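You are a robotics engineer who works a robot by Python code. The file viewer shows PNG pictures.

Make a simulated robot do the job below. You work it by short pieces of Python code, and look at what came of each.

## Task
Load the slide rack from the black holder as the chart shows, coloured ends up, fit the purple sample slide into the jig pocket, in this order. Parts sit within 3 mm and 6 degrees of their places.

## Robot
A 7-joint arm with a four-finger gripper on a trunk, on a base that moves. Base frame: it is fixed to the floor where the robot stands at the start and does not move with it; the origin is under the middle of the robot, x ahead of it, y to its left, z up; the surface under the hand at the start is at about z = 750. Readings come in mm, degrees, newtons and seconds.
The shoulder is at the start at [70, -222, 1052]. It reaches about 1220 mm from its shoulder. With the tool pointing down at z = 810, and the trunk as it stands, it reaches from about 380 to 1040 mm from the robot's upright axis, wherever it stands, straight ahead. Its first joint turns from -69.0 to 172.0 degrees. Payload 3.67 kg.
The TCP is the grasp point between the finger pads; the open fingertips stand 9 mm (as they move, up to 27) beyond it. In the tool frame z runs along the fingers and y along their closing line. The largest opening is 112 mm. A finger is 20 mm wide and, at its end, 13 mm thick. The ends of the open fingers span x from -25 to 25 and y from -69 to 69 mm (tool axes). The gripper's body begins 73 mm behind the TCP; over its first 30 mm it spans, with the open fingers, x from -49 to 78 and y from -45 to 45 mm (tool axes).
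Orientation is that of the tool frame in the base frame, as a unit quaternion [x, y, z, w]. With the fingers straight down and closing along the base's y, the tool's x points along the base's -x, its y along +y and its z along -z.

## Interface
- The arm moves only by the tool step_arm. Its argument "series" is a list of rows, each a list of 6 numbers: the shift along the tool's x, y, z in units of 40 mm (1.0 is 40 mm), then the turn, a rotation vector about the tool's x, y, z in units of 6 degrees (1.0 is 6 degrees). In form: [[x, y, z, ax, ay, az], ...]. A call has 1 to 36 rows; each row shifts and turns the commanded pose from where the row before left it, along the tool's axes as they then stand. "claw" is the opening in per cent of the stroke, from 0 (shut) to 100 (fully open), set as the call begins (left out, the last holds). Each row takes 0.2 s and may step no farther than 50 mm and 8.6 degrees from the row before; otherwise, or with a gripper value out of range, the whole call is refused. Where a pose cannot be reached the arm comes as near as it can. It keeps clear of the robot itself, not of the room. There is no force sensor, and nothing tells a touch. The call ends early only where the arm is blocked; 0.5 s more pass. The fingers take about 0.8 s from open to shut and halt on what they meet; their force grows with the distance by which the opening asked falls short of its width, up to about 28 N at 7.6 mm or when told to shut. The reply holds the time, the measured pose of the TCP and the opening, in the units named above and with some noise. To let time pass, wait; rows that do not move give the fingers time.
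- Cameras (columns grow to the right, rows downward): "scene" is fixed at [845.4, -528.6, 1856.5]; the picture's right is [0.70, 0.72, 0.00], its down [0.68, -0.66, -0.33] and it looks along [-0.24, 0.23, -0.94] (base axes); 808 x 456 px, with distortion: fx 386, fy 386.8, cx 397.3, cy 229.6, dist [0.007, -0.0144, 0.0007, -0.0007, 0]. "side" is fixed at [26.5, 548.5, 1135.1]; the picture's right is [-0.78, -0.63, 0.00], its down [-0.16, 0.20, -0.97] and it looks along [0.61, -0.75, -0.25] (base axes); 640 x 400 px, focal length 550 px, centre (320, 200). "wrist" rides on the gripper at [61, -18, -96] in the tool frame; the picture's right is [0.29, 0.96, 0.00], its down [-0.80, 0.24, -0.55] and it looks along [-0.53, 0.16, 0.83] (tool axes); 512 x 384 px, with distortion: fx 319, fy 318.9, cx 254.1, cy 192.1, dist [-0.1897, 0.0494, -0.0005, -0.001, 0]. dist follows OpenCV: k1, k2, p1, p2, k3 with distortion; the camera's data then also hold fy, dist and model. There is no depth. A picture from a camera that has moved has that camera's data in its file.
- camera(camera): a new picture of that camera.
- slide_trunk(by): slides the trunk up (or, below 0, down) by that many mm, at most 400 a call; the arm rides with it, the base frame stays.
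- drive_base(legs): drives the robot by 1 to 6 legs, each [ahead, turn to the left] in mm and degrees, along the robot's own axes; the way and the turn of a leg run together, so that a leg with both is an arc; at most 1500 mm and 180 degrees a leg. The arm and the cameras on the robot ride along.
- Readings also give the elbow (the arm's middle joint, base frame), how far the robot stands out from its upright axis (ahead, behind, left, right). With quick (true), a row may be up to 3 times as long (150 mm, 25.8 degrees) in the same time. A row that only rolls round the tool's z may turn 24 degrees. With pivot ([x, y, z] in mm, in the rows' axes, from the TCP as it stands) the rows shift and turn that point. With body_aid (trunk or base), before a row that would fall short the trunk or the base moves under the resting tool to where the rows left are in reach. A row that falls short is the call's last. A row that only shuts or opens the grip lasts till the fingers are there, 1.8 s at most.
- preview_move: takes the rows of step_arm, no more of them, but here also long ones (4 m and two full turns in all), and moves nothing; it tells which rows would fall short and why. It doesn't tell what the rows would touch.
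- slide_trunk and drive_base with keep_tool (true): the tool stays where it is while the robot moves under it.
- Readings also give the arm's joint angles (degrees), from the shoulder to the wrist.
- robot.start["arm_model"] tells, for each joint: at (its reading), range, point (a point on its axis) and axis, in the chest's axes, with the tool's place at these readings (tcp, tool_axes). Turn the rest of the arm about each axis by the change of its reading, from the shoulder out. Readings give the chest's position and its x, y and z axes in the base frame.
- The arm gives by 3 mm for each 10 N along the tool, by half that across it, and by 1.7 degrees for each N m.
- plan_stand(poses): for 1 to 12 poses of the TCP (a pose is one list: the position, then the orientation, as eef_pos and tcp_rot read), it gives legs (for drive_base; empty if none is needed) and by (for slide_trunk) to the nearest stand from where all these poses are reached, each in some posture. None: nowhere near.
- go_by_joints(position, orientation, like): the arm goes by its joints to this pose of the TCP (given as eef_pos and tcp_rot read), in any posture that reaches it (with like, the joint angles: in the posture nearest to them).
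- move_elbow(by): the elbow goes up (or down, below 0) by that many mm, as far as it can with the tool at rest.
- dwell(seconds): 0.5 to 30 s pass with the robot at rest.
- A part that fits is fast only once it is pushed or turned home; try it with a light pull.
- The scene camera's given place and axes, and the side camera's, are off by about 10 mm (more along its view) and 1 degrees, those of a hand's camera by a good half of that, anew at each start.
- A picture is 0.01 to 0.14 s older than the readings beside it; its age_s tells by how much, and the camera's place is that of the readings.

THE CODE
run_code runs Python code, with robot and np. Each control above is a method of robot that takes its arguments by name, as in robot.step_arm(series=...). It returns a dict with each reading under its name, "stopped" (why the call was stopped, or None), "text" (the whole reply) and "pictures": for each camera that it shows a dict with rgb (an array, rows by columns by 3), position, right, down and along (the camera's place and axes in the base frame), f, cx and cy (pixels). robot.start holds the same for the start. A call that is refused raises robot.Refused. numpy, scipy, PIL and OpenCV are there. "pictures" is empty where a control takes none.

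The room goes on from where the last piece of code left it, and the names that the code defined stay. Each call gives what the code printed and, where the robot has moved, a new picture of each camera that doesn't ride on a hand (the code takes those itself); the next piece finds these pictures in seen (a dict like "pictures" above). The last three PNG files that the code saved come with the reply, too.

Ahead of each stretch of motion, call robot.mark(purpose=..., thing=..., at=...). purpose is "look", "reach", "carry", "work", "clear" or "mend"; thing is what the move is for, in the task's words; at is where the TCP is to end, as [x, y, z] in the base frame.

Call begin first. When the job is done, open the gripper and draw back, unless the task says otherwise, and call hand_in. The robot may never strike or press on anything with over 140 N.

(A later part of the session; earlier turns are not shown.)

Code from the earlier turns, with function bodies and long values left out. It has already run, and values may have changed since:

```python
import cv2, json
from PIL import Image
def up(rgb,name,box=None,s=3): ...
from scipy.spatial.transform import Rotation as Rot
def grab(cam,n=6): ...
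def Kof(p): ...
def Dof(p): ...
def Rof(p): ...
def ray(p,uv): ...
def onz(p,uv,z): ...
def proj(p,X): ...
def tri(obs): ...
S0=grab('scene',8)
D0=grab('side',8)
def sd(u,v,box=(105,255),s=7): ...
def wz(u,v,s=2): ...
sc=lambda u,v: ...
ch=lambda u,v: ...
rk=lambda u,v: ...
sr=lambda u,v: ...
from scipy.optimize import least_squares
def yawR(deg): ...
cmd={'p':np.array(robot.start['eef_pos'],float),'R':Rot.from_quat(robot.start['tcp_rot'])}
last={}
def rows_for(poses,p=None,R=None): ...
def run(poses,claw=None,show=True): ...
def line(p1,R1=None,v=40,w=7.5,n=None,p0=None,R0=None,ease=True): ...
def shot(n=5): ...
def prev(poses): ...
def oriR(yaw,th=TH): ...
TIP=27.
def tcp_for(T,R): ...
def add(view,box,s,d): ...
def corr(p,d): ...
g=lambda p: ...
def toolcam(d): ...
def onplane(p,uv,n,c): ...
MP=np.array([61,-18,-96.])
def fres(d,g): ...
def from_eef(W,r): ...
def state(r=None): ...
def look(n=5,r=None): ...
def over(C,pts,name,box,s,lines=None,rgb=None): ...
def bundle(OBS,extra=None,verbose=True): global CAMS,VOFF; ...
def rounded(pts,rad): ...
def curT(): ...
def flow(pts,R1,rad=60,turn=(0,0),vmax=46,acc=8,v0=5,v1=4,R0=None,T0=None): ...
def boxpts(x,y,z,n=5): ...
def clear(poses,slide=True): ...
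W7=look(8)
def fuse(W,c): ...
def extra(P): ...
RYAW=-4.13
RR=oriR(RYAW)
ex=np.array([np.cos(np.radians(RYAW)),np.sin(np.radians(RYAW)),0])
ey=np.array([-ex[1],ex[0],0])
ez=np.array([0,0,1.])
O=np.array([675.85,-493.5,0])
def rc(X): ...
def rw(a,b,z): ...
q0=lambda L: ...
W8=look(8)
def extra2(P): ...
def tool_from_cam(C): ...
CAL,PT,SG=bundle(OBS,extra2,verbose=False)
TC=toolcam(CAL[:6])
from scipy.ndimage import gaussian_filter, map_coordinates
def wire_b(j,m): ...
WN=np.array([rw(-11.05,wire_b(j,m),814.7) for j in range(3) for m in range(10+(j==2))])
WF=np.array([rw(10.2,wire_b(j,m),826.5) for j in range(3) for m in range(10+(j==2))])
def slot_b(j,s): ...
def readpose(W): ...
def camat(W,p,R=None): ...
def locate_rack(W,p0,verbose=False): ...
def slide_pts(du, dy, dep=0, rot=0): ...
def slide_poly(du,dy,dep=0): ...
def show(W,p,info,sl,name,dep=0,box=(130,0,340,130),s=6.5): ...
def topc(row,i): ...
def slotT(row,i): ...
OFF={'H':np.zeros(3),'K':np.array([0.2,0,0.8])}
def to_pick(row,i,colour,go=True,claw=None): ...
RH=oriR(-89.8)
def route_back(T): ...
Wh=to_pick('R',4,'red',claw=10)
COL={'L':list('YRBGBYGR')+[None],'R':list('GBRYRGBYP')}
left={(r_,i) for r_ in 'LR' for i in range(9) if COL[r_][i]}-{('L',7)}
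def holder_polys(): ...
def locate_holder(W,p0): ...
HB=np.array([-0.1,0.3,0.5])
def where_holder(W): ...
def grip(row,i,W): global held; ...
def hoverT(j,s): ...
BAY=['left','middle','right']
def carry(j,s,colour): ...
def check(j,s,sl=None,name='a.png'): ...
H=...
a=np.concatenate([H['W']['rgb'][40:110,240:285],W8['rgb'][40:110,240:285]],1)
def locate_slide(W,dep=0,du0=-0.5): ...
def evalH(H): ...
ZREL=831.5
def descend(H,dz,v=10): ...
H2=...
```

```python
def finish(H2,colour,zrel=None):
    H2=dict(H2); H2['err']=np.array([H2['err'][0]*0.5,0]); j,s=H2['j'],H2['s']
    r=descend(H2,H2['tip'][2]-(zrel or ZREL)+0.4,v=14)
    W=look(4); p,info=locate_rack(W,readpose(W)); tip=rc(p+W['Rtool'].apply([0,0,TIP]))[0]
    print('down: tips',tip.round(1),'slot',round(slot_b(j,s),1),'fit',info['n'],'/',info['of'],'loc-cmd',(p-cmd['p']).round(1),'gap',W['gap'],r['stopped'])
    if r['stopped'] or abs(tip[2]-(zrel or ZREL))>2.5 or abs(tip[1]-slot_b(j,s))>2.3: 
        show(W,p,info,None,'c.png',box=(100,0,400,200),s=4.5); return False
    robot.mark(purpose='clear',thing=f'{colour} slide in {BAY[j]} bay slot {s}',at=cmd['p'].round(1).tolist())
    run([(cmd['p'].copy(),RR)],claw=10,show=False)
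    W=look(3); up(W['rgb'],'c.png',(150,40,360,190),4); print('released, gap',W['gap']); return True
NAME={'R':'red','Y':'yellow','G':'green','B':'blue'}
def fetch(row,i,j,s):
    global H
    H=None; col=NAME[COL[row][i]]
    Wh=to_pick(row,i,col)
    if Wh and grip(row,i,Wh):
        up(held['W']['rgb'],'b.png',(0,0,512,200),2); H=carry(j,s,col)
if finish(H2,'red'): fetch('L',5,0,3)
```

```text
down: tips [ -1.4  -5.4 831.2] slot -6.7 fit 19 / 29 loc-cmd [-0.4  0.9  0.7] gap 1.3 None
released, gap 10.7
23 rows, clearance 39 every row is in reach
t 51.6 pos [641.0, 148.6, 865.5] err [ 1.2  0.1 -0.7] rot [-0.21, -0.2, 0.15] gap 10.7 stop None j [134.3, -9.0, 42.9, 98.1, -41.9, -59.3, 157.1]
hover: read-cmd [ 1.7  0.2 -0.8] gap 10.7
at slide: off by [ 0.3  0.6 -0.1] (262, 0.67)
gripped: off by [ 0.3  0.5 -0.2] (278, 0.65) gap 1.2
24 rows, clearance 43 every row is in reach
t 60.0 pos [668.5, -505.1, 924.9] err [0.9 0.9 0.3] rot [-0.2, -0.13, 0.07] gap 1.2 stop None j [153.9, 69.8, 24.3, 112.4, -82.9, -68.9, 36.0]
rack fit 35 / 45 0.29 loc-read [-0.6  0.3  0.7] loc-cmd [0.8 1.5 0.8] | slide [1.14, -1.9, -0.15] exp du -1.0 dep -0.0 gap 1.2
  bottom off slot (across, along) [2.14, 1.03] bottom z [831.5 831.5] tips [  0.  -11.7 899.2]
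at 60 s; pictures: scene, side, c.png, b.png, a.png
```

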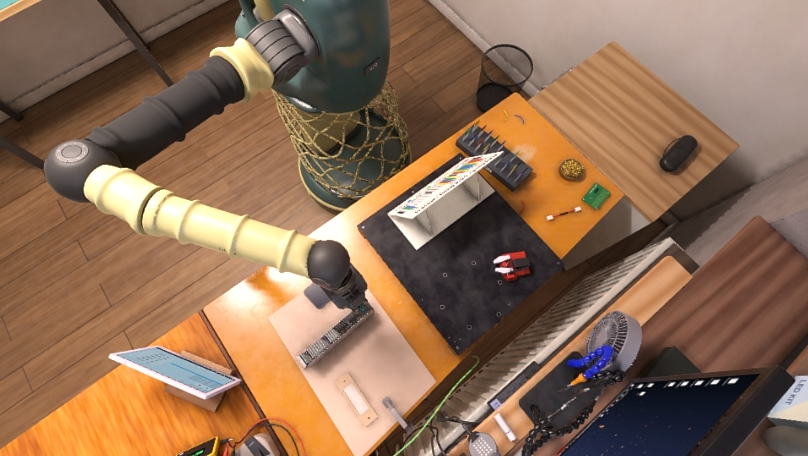

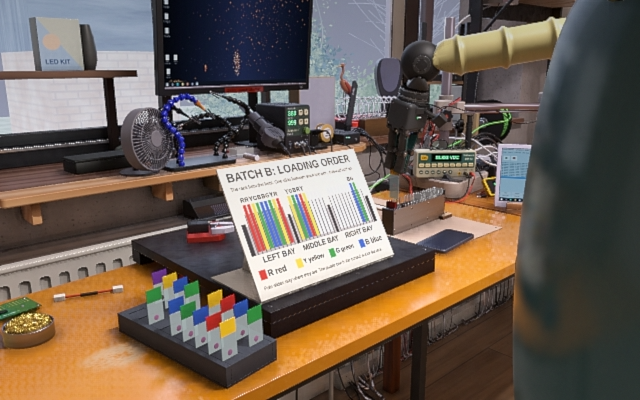

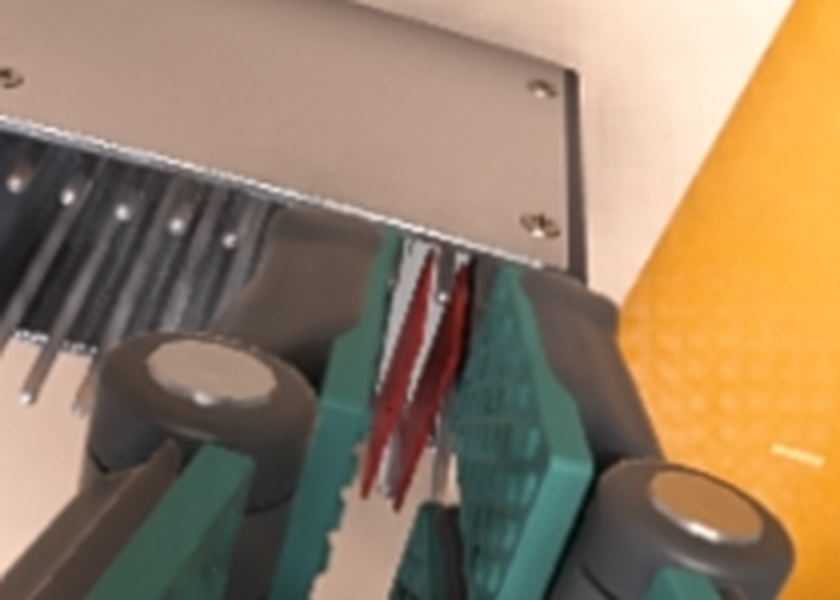

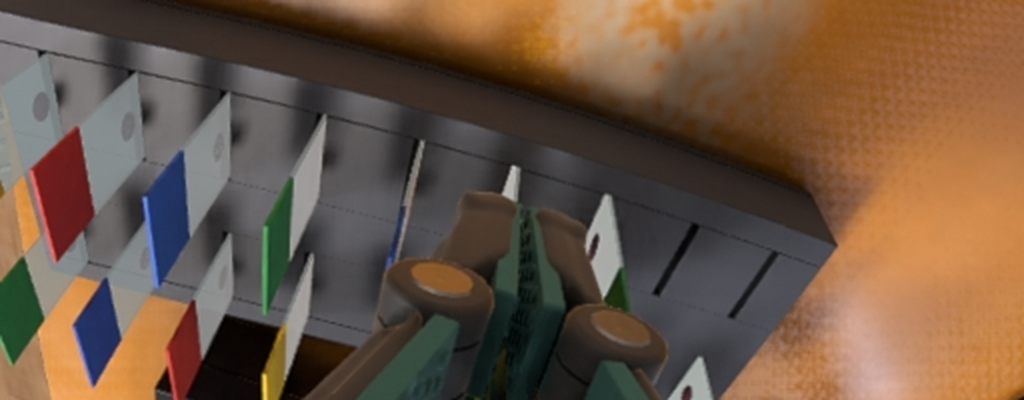

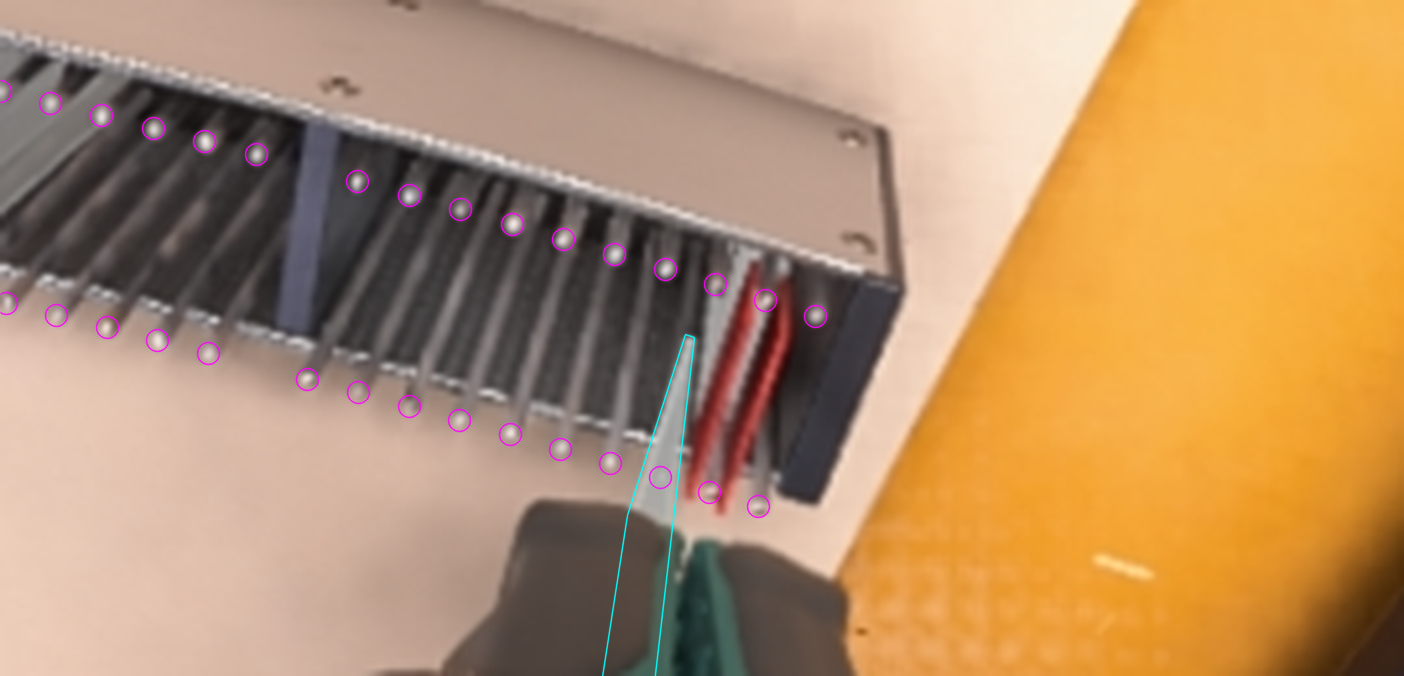

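```python
OFF['K']=np.array([0.5,0.7,0.5]); OFF['H']=np.array([1.2,0.3,-0.3])
def check(j,s,sl=None,name='a.png'):
    W=look(8); p,info=locate_rack(W,readpose(W)); sl2=locate_slide(W,held['dep'],held['du']-0.5 if sl is None else sl[1]); sl=sl or sl2
    S=rc(p+W['Rtool'].apply(slide_pts(sl[1],sl[2],held['dep'])))
    err=np.array([S[:2,0].mean()+0.9,S[:2,1].mean()-slot_b(j,s)]); tip=rc(p+W['Rtool'].apply([0,0,TIP]))[0]
    print('rack fit',info['n'],'/',info['of'],info['med'],'loc-read',(p-readpose(W)).round(1),'loc-cmd',(p-cmd['p']).round(1),'| slide',np.round(sl2,2).tolist(),'exp du',round(held['du']-0.5,1),'dep',round(held['dep'],1),'gap',W['gap'])
    print('  bottom off slot (across, along)',err.round(2).tolist(),'bottom z',S[:2,2].round(1),'tips',tip.round(1))
    show(W,p,info,sl,name,held['dep'],box=(130,0,400,130),s=5.2)
    return dict(W=W,p=p,err=err,tip=tip,sl=sl,sl2=sl2,j=j,s=s,info=info)
def seat(H,colour):
    global H2
    H=dict(H); H['err']=H['err']+[0,0.25]
    r=descend(H,H['tip'][2]-877,v=9); H2=check(H['j'],H['s'],H['sl'])
    if r['stopped'] or abs(H2['err'][0])>1.3 or abs(H2['err'][1])>1.5 or abs(H2['tip'][2]-877)>2.2 or abs(H2['sl2'][2]-H['sl'][2])>0.7: print('HOLD'); return False
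    return finish(H2,colour)
if seat(H,'yellow'): fetch('L',6,0,4)
```

```text
rack fit 30 / 42 0.31 loc-read [0.2 0.2 1. ] loc-cmd [0.7 0.9 1. ] | slide [1.15, -1.9, -0.1] exp du -1.0 dep -0.0 gap 1.2
  bottom off slot (across, along) [-0.15, -0.76] bottom z [809.5 809.5] tips [ -2.2 -13.5 877.2]
down: tips [ -1.2 -13.8 831.2] slot -13.1 fit 21 / 27 loc-cmd [1.7 0.6 1.1] gap 1.2 None
released, gap 10.7
23 rows, clearance 39 every row is in reach
t 70.9 pos [664.6, 147.9, 865.4] err [ 0.1 -0.5 -1.1] rot [-0.38, 0.11, 0.03] gap 10.7 stop None j [131.2, -7.2, 44.4, 94.9, -45.1, -62.5, 157.2]
hover: read-cmd [-0.2 -0.5 -1.4] gap 10.7
at slide: off by [0.6 0.6 0.1] (279, 0.64)
gripped: off by [ 0.8  0.7 -0.1] (297, 0.63) gap 1.1
24 rows, clearance 45 every row is in reach
t 80.0 pos [668.0, -511.5, 925.6] err [1.1 1.6 0.7] rot [-0.2, -0.13, 0.07] gap 1.1 stop None j [152.7, 71.7, 26.8, 112.0, -83.9, -70.8, 35.5]
rack fit 36 / 47 0.27 loc-read [-0.1 -0.2 -0.2] loc-cmd [1.1 1.6 0.8] | slide [0.95, -0.1, -0.6] exp du -1.2 dep 0.1 gap 1.1
  bottom off slot (across, along) [0.42, 0.2] bottom z [831.6 831.7] tips [  0.  -18.6 899.5]
at 81 s; pictures: scene, side, c.png, b.png, a.png
```

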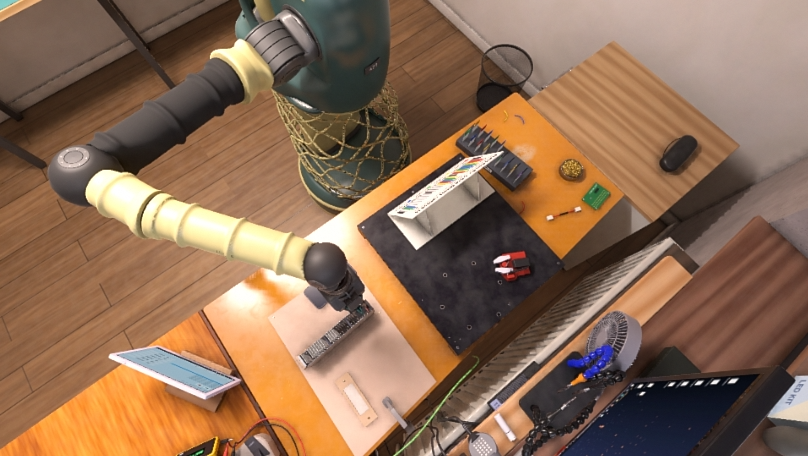

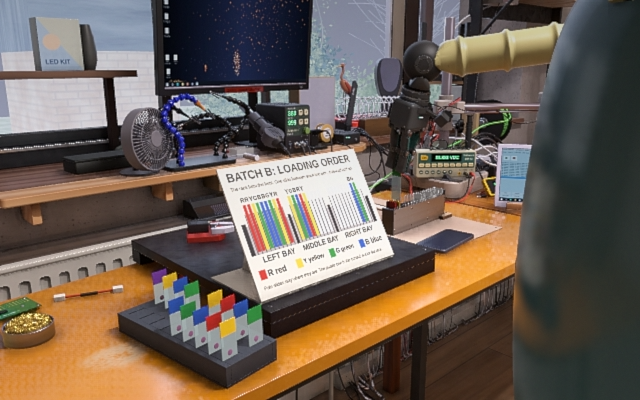

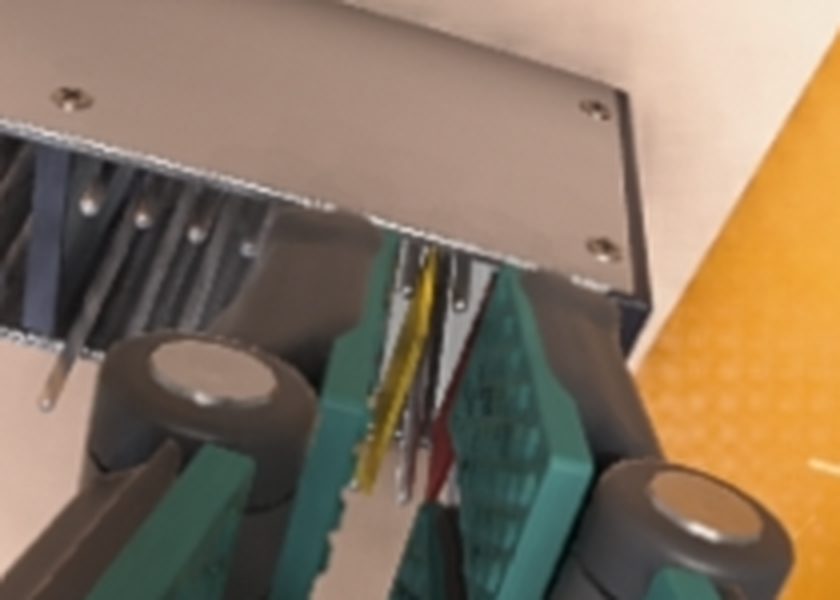

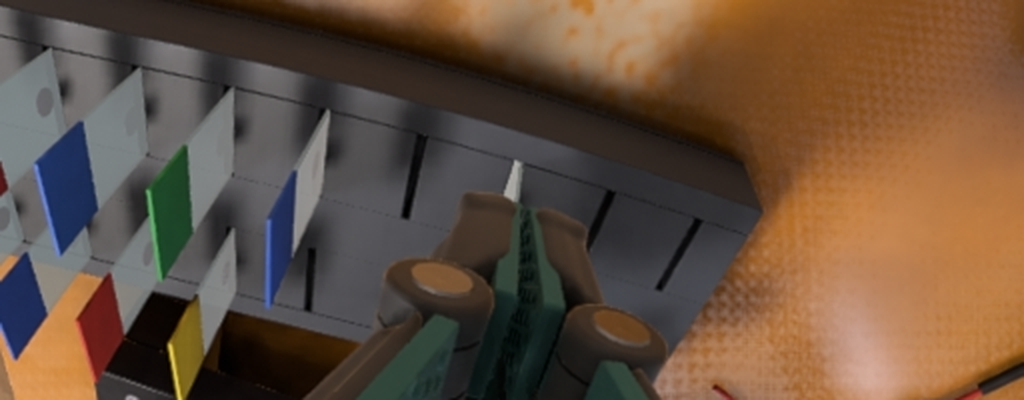

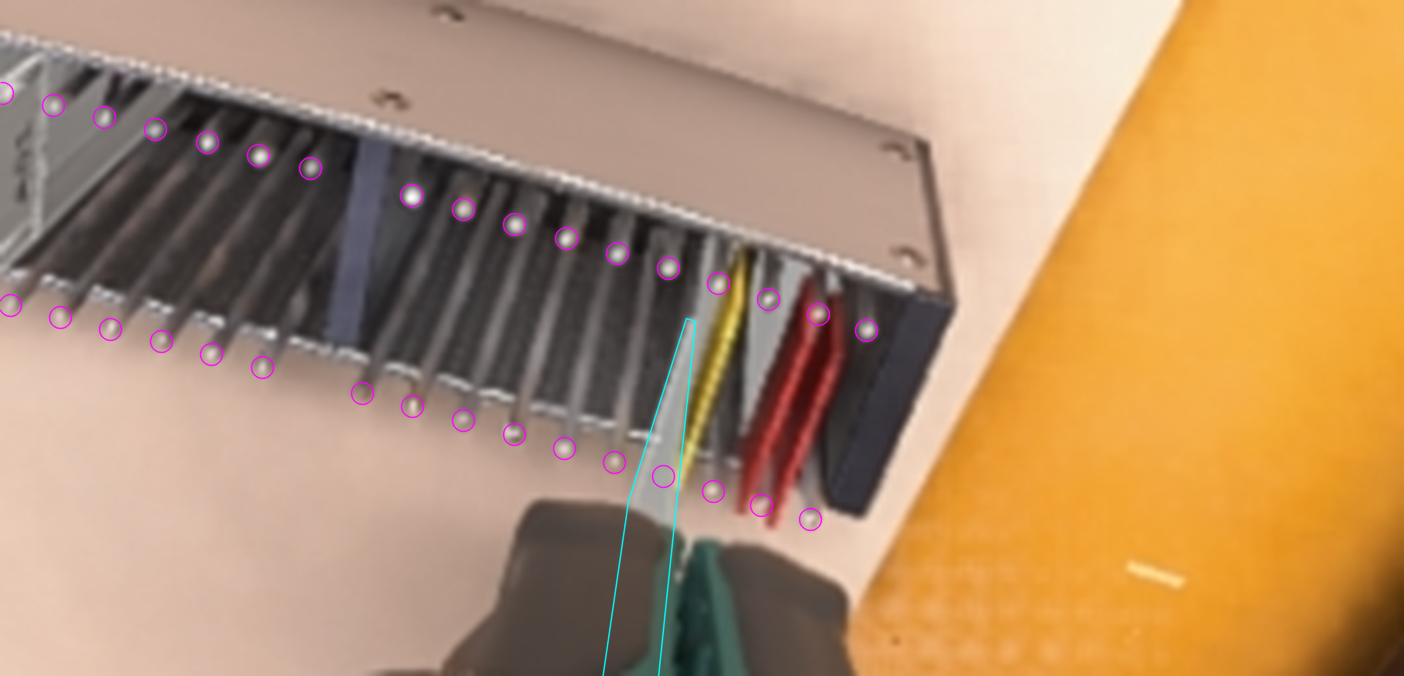

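```python
def zoomtip(H,name='d.png'):
    box=(245,45,280,100); s=14
    a=np.array(Image.fromarray(H['W']['rgb']).crop(box).resize((35*s,55*s),Image.LANCZOS)); b=a.copy()
    cv2.polylines(b,[np.round((slide_poly(H['sl'][1],H['sl'][2],held['dep'])-box[:2]+.5)*s-.5).astype(np.int32)],True,(0,255,255),1,cv2.LINE_AA)
    Image.fromarray(np.concatenate([a,b],1)).save(name)
zoomtip(H)
print(last['elbow'])
```

```text
[180.4, -711.1, 1195.5]
at 81 s; pictures: d.png
```

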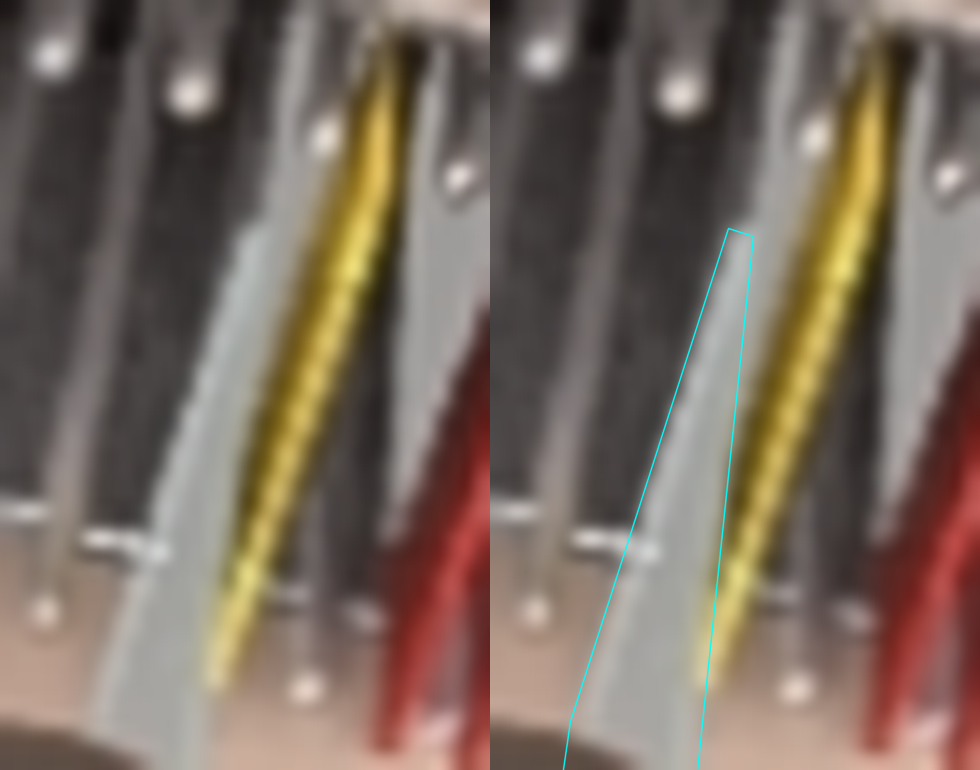

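```python
OFF['K']=np.array([0.8,1.2,0.7]); OFF['H']=np.array([0.8,0.2,-0.6])
def fetch(row,i,j,s):
    global H
    H=None; col=NAME[COL[row][i]]
    Wh=to_pick(row,i,col)
    if Wh and grip(row,i,Wh):
        H=carry(j,s,col)
        if H: zoomtip(H); print('elbow',last['elbow'])
H['err']=H['err']+[0,0.2]
if seat(H,'green'): fetch('L',4,0,5)
```

```text
rack fit 25 / 42 0.26 loc-read [-1.1  0.1 -0. ] loc-cmd [1.4 1.4 0.6] | slide [1.1, 0.1, -0.4] exp du -1.2 dep 0.1 gap 1.1
  bottom off slot (across, along) [0.33, -0.54] bottom z [808.9 809. ] tips [ -0.1 -19.4 876.8]
down: tips [ -0.9 -19.5 831.3] slot -19.5 fit 15 / 27 loc-cmd [0.7 1.3 0.7] gap 1.1 None
released, gap 10.8
23 rows, clearance 37 every row is in reach
t 90.8 pos [612.1, 147.4, 865.7] err [-1.  -0.8 -1.1] rot [-0.38, -0.05, 0.05] gap 10.8 stop None j [135.6, -8.6, 44.4, 101.6, -42.5, -58.5, 160.0]
hover: read-cmd [-1.1 -0.4 -0.6] gap 10.8
at slide: off by [ 0.1 -0.8  0.5] (307, 0.65)
gripped: off by [0.5 0.4 0.5] (318, 0.63) gap 0.9
25 rows, clearance 38 every row is in reach
t 100.3 pos [666.5, -518.0, 925.9] err [0.4 2.  1.2] rot [-0.19, 0.21, 0.06] gap 0.9 stop None j [153.8, 71.7, 25.5, 111.6, -83.4, -70.9, 34.5]
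rack fit 35 / 50 0.34 loc-read [-0.4 -2.4 -0.1] loc-cmd [ 0.5 -0.4  1. ] | slide [1.14, -0.8, -0.0] exp du -0.9 dep 0.7 gap 0.9
  bottom off slot (across, along) [-0.03, -1.86] bottom z [831.1 831.1] tips [ -0.8 -27.6 899.5]
elbow [179.5, -710.3, 1193.8]
at 101 s; pictures: scene, side, c.png, a.png, d.png
```

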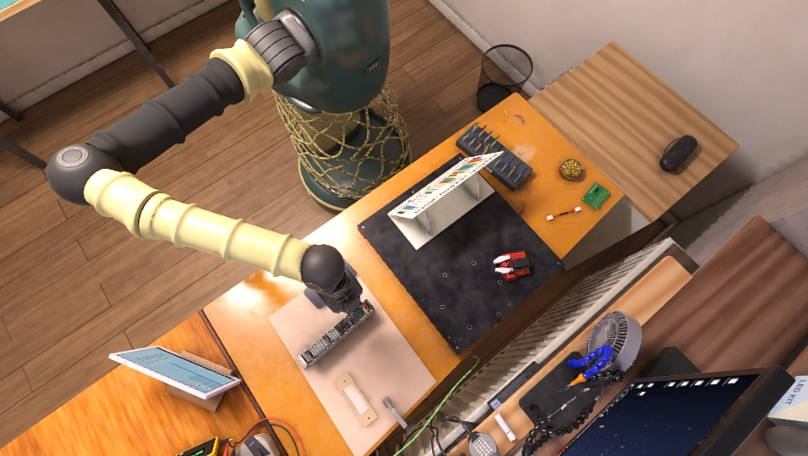

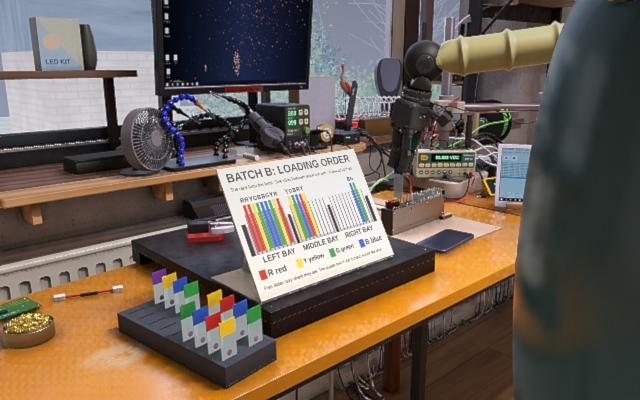

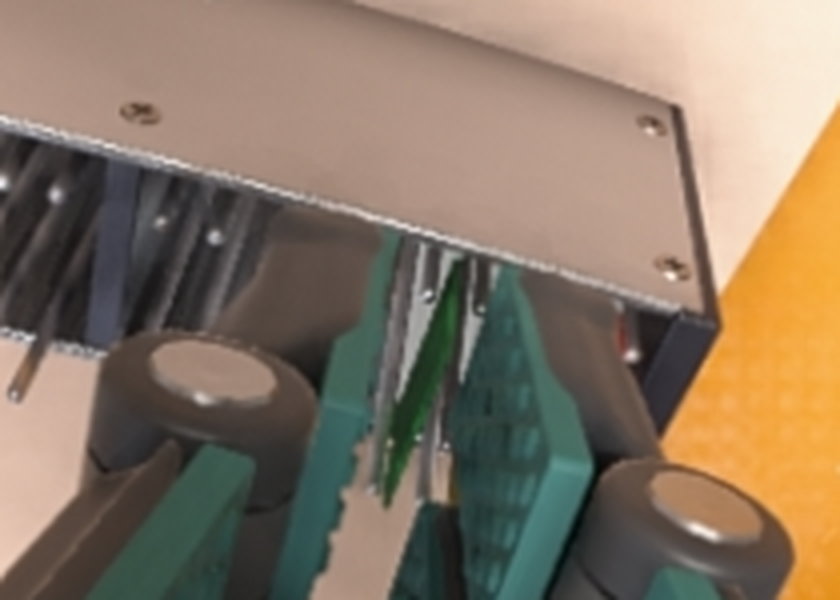

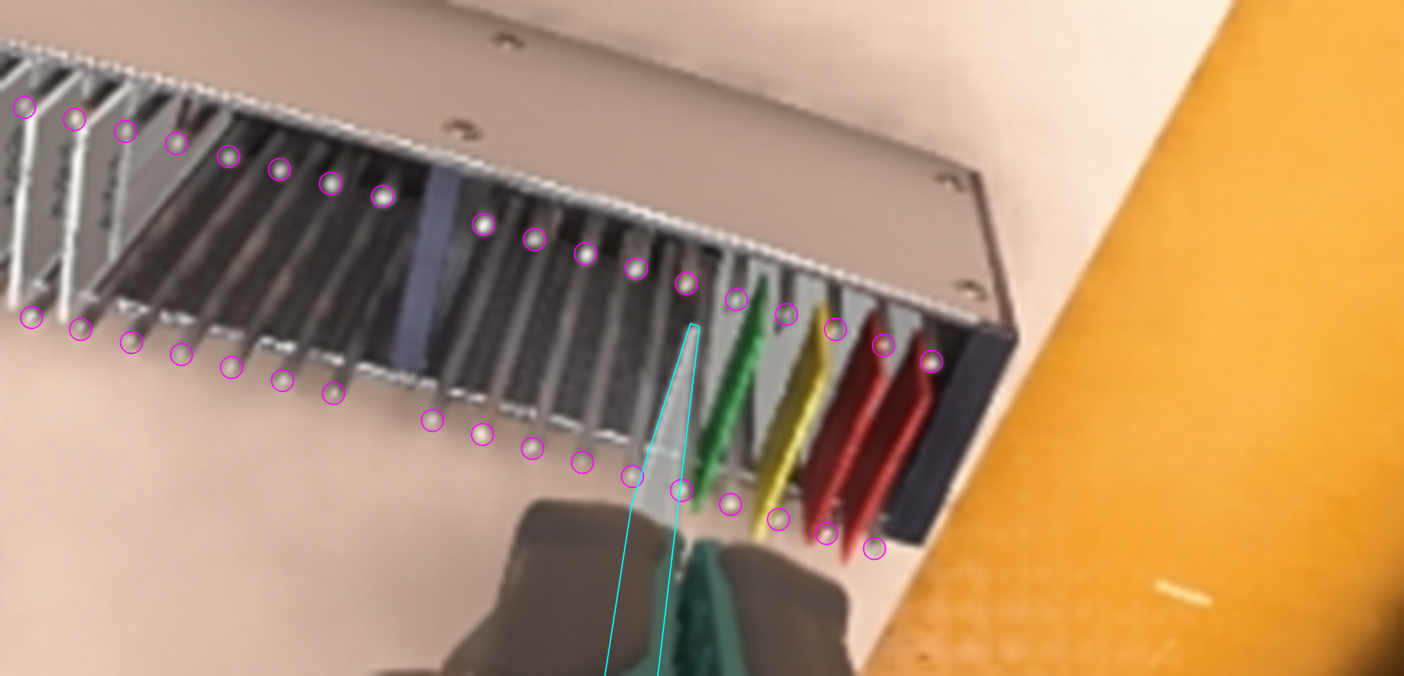

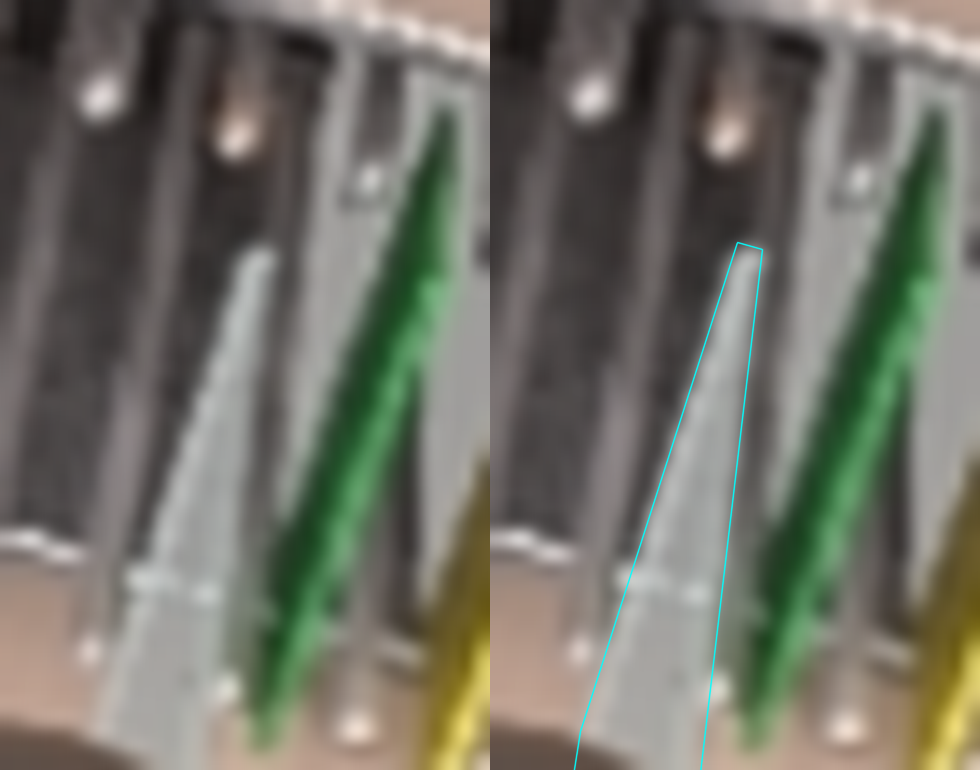

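```python
C=camat(H['W'],H['p'])
over(C,np.array([PT[k] for k in ('js1','js2','scr1','h1','h2','h3','h4','wsT','wsB','wsD','wsDb','rkNL','rkFL','rkNLb','pkNR','p1','p2')]),'a.png',(0,0,512,300),2.9)
print(H['W']['tcp'],H['W']['given']-H['W']['Rtool'].apply(MP),cmd['p'],H['p'],np.degrees((H['W']['Rtool']*H['W']['Rq'].inv()).as_rotvec()).round(2).tolist(),np.degrees((H['W']['Rtool']*RR.inv()).as_rotvec()).round(2).tolist())
print(last['text'])
```

```text
[ 666.6 -517.8  926. ] [ 668.2 -518.9  925. ] [ 666.1 -520.   924.7] [ 666.7 -520.4  925.7] [0.06, -0.07, -0.1] [-0.13, 0.14, -0.03]
clock: 100.8
eef_pos: [666.6, -517.8, 926.0]
tcp_rot: [0.035, 0.992, -0.006, 0.12]
finger_gap: 0.9
joint angles: [153.7, 71.7, 25.6, 111.6, -83.4, -70.9, 34.5]
elbow: [179.5, -710.3, 1193.8]
trunk travel left (down, up): [-500.0, 340.0]
robot x, y, heading: [-2.4, -0.4, -0.2]
stands out: [698.0, 280.0, 300.0, 803.0]
chest position: [-0.4, -0.7, 1050.2]
chest axes: [[1.0, 0.0, -0.0002], [0.0, 1.0, 0.0008], [0.0002, -0.0008, 1.0]]
at 101 s; pictures: a.png
```

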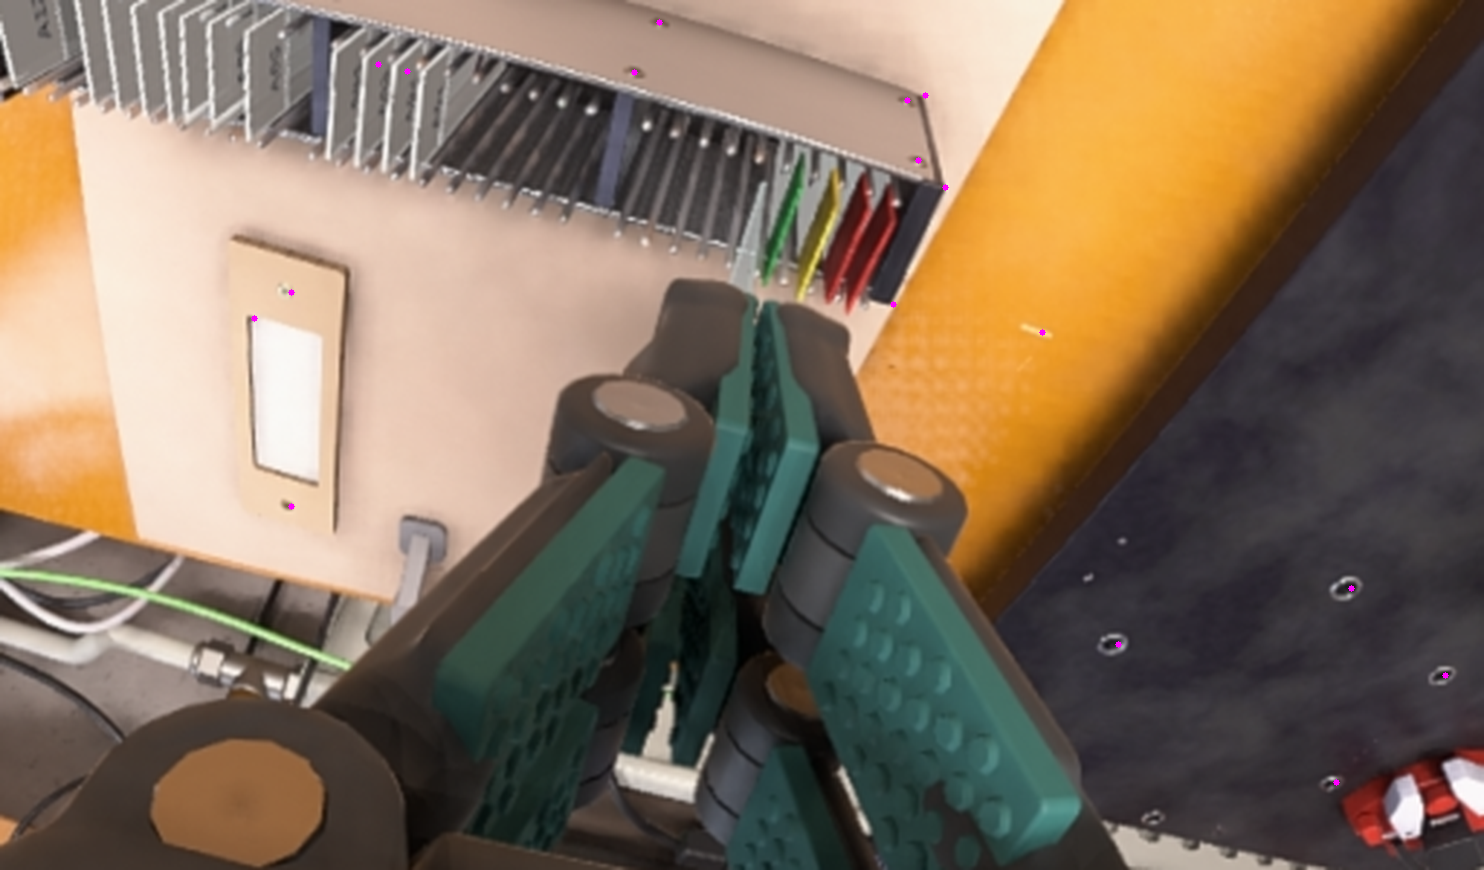

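```python
Dn=grab('side',8); Sn=grab('scene',8)
up(np.concatenate([D0['rgb'][180:240,375:455],Dn['rgb'][180:240,375:455]],0),'a.png',s=11)
up(np.concatenate([S0['rgb'][330:378,290:345],Sn['rgb'][330:378,290:345]],1),'b.png',s=13)
up(np.concatenate([H2['W']['rgb'][0:125,0:360],H['W']['rgb'][0:125,0:360]],0),'c.png',s=4.2)
for nm,(y0,y1,x0,x1) in dict(leftend=(208,234,378,398),screws=(204,228,404,432),bracket=(208,224,436,456),chart=(160,220,240,360)).items():
    print(nm,cv2.phaseCorrelate(g(D0)[y0:y1,x0:x1],g(Dn)[y0:y1,x0:x1],cv2.createHanningWindow((x1-x0,y1-y0),cv2.CV_32F)))
```

```text
leftend ((-0.10684910049654306, 0.6036078716697268), 1.0064827177259656)
screws ((-0.04901613057160148, -0.21361760274798947), 0.868713954422209)
bracket ((0.23415628005588118, 0.05892997920458143), 0.9191563650965691)
chart ((-0.03488867326694134, 0.04313969103763071), 0.9768843603796429)
at 101 s; pictures: a.png, b.png, c.png
```

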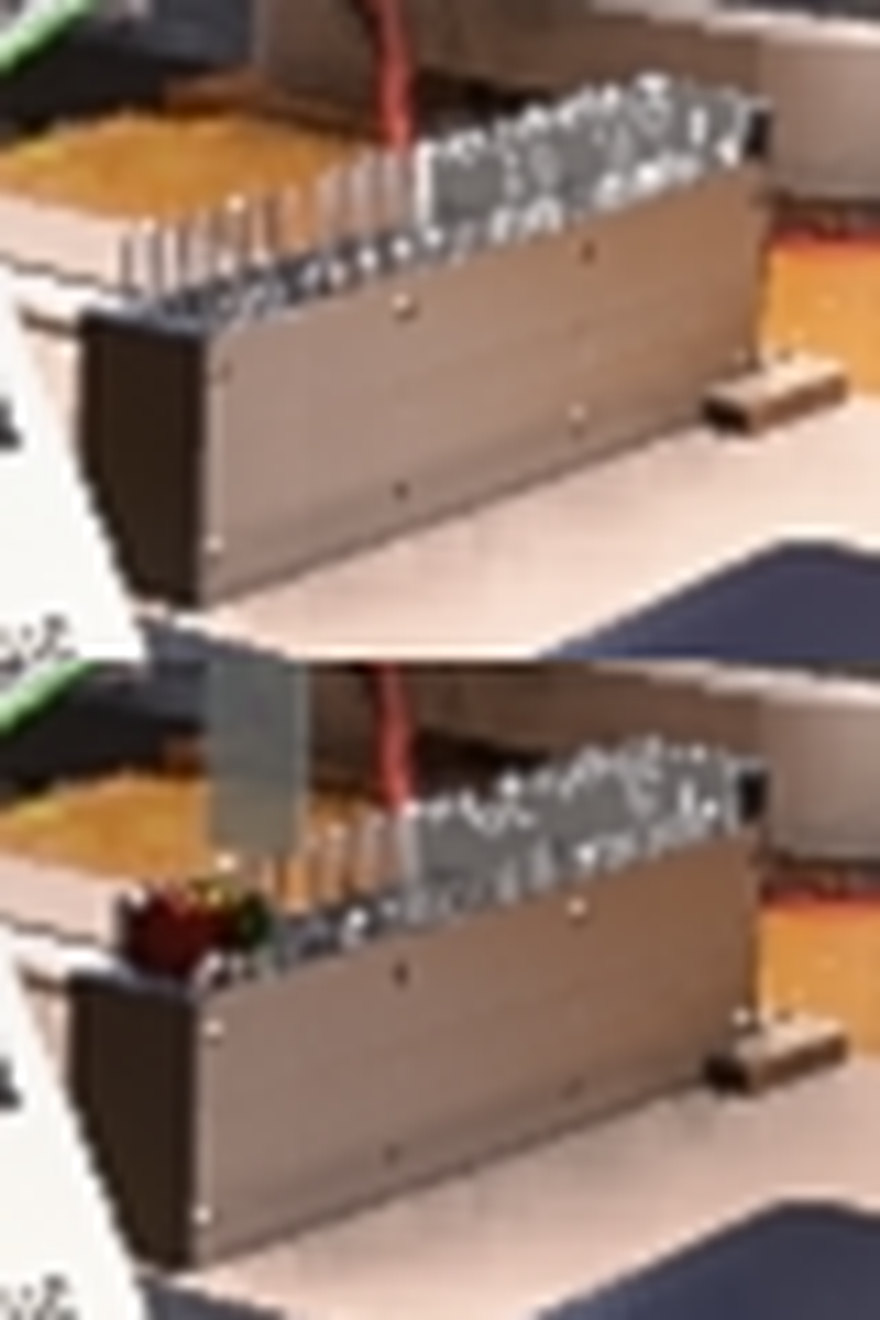

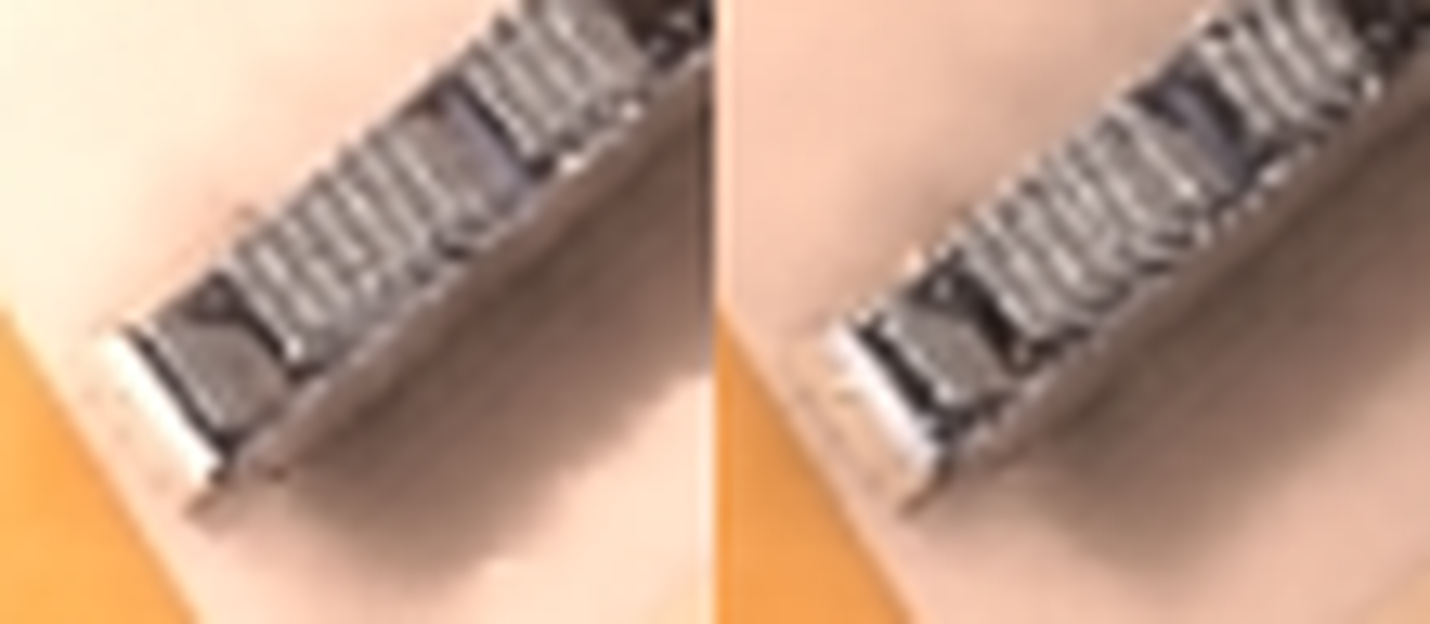

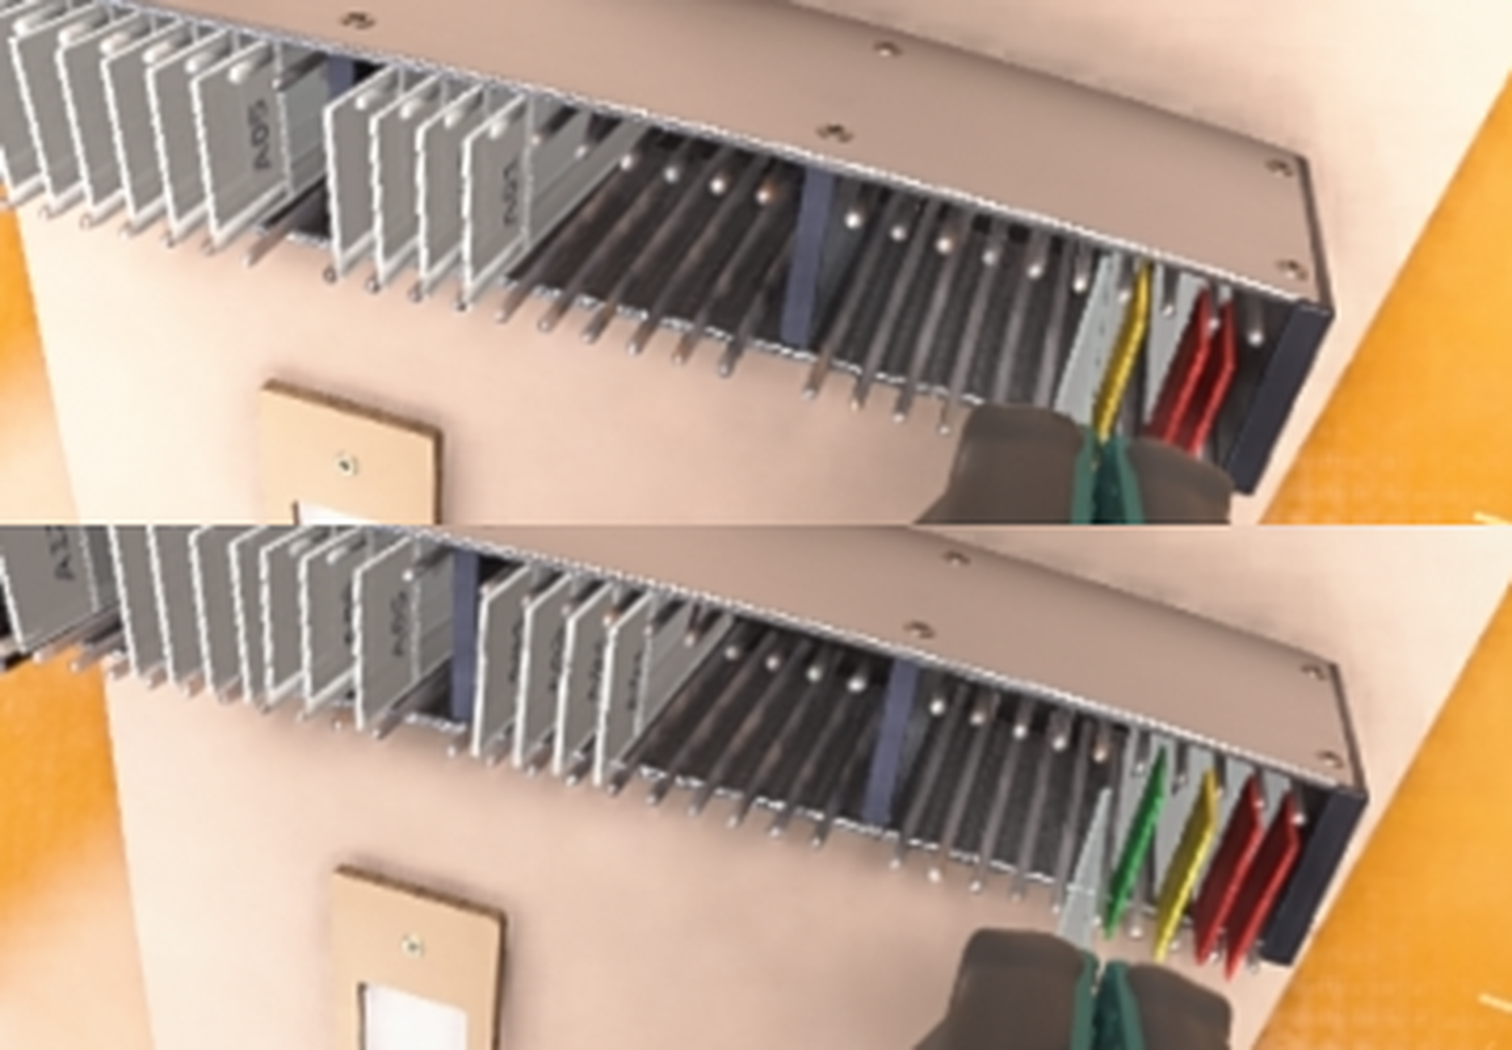

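```python
up(H['W']['rgb'],'a.png',(250,40,330,115),16)
W=H['W']; C=camat(W,H['p']); P=np.r_[WN,WF]; uv=proj(C,P); m=H['info']['m']
k=np.linalg.norm(uv[None]-m[:,None],axis=2).argmin(1); Pm=P[k]; cen=rw(0,-60,0)
def f(x): return ((proj(C,cen+Rot.from_euler('z',x[3],degrees=True).apply(Pm-cen)+x[:3])-m)/0.35).ravel()
s=least_squares(f,np.zeros(4),loss='cauchy'); print('rack shift/yaw vs fit',s.x.round(2).tolist())
# camera place from fixed marks
gW=W['rgb'].astype(np.float32).mean(2); g8=W8['rgb'].astype(np.float32).mean(2); dd=[]
for nm in ('js1','js2','scr1','h1','h2','h3','h4'):
    a=proj(CAMS['W8'],PT[nm])[0]; b=proj(C,PT[nm])[0]
    t=cv2.getRectSubPix(g8,(15,15),tuple(map(float,a))); im=cv2.getRectSubPix(gW,(25,25),tuple(map(float,b)))
    t=cv2.resize(t,None,fx=5,fy=5,interpolation=cv2.INTER_CUBIC); im=cv2.resize(im,None,fx=5,fy=5,interpolation=cv2.INTER_CUBIC)
    _,v,_,l=cv2.minMaxLoc(cv2.matchTemplate(im,t,cv2.TM_CCOEFF_NORMED)); dd.append((nm,b+(np.array(l)-25)/5)); print(nm,round(v,2),(np.array(l)-25)/5)
s2=least_squares(lambda x:np.r_[np.concatenate([proj(camat(W,H['p']+x),PT[n])[0]-u for n,u in dd])/0.4,(H['p']+x-readpose(W))/1.0],np.zeros(3),loss='soft_l1'); print('rack moved by',s2.x.round(2).tolist())
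```

```text
rack shift/yaw vs fit [0.06, 0.02, -0.05, -0.23]
js1 0.87 [-1.8 -0.8]
js2 0.99 [-1.8 -0.6]
scr1 0.97 [-2.2 -0.8]
h1 0.92 [-1.6 -0.4]
h2 0.93 [-1.2 -0.2]
h3 0.92 [-1.4  0.2]
h4 0.89 [-1.8 -0.2]
rack moved by [0.12, 2.28, 0.01]
at 101 s; pictures: a.png
```

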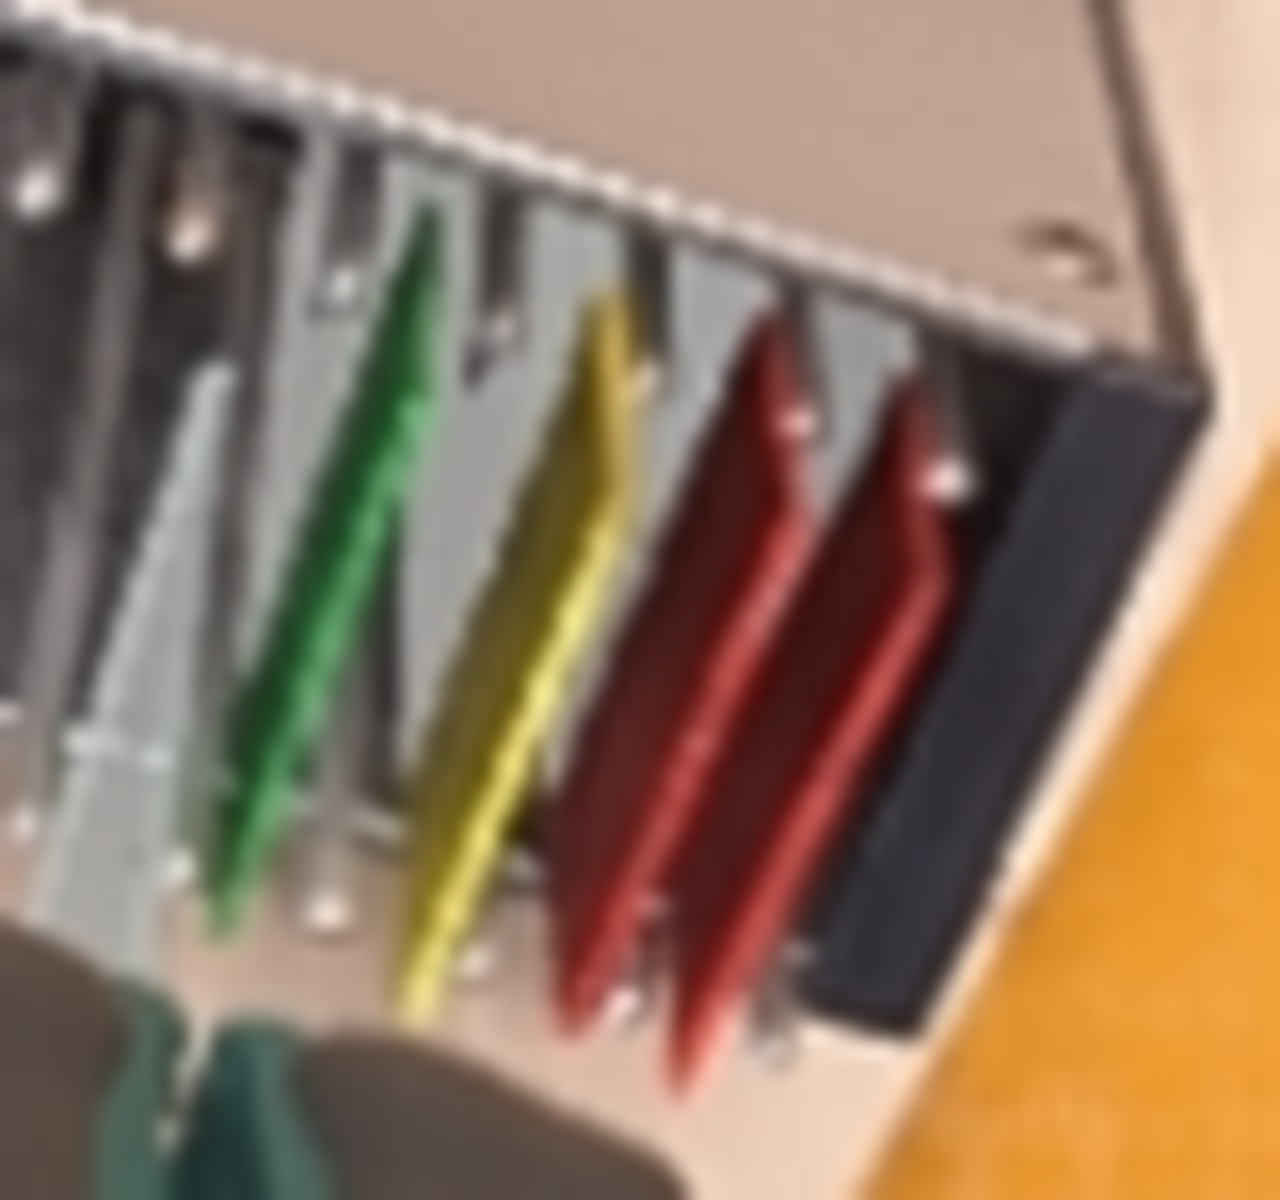

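```python
cs=[sd(u,v,(250,40),16) for u,v in [(418,410),(220,938),(618,495),(410,1030),(795,515),(570,1038),(935,570),(682,1100)]]
for z in (826,828,830): print(z,rc(onz(C,cs,z))[:,:2].round(1).tolist())
def set_rack(shift,dyaw=0,about=None):
    global O,RYAW,RR,ex,ey,WN,WF
    about=rw(0,-60,0) if about is None else about
    O=about+Rot.from_euler('z',dyaw,degrees=True).apply(O-about)+np.r_[shift[:2],0]; RYAW+=dyaw; RR=oriR(RYAW)
    ex=np.array([np.cos(np.radians(RYAW)),np.sin(np.radians(RYAW)),0]); ey=np.array([-ex[1],ex[0],0])
    WN=np.array([rw(-11.05,wire_b(j,m),814.7) for j in range(3) for m in range(10+(j==2))])
    WF=np.array([rw(10.2,wire_b(j,m),826.5) for j in range(3) for m in range(10+(j==2))])
set_rack(np.array([0.15,2.3]),-0.15)
ZREL=833.3
H=check(0,5)
```

```text
826 [[-11.6, -19.4], [13.0, -19.9], [-10.7, -11.1], [14.7, -11.2], [-12.1, -4.4], [12.9, -4.8], [-11.7, 1.6], [14.1, 0.6]]
828 [[-12.5, -19.7], [11.9, -20.1], [-11.6, -11.4], [13.5, -11.5], [-13.0, -4.8], [11.7, -5.2], [-12.6, 1.1], [13.0, 0.2]]
830 [[-13.3, -19.9], [10.7, -20.4], [-12.5, -11.7], [12.3, -11.8], [-13.9, -5.2], [10.6, -5.6], [-13.5, 0.6], [11.8, -0.3]]
rack fit 37 / 50 0.27 loc-read [-0.3 -0.2 -0.1] loc-cmd [0.6 1.8 1. ] | slide [1.14, -0.8, -0.0] exp du -0.9 dep 0.7 gap 0.9
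  bottom off slot (across, along) [-0.19, -1.9] bottom z [831.1 831.1] tips [ -0.9 -27.6 899.5]
at 101 s; pictures: scene, side, a.png
```

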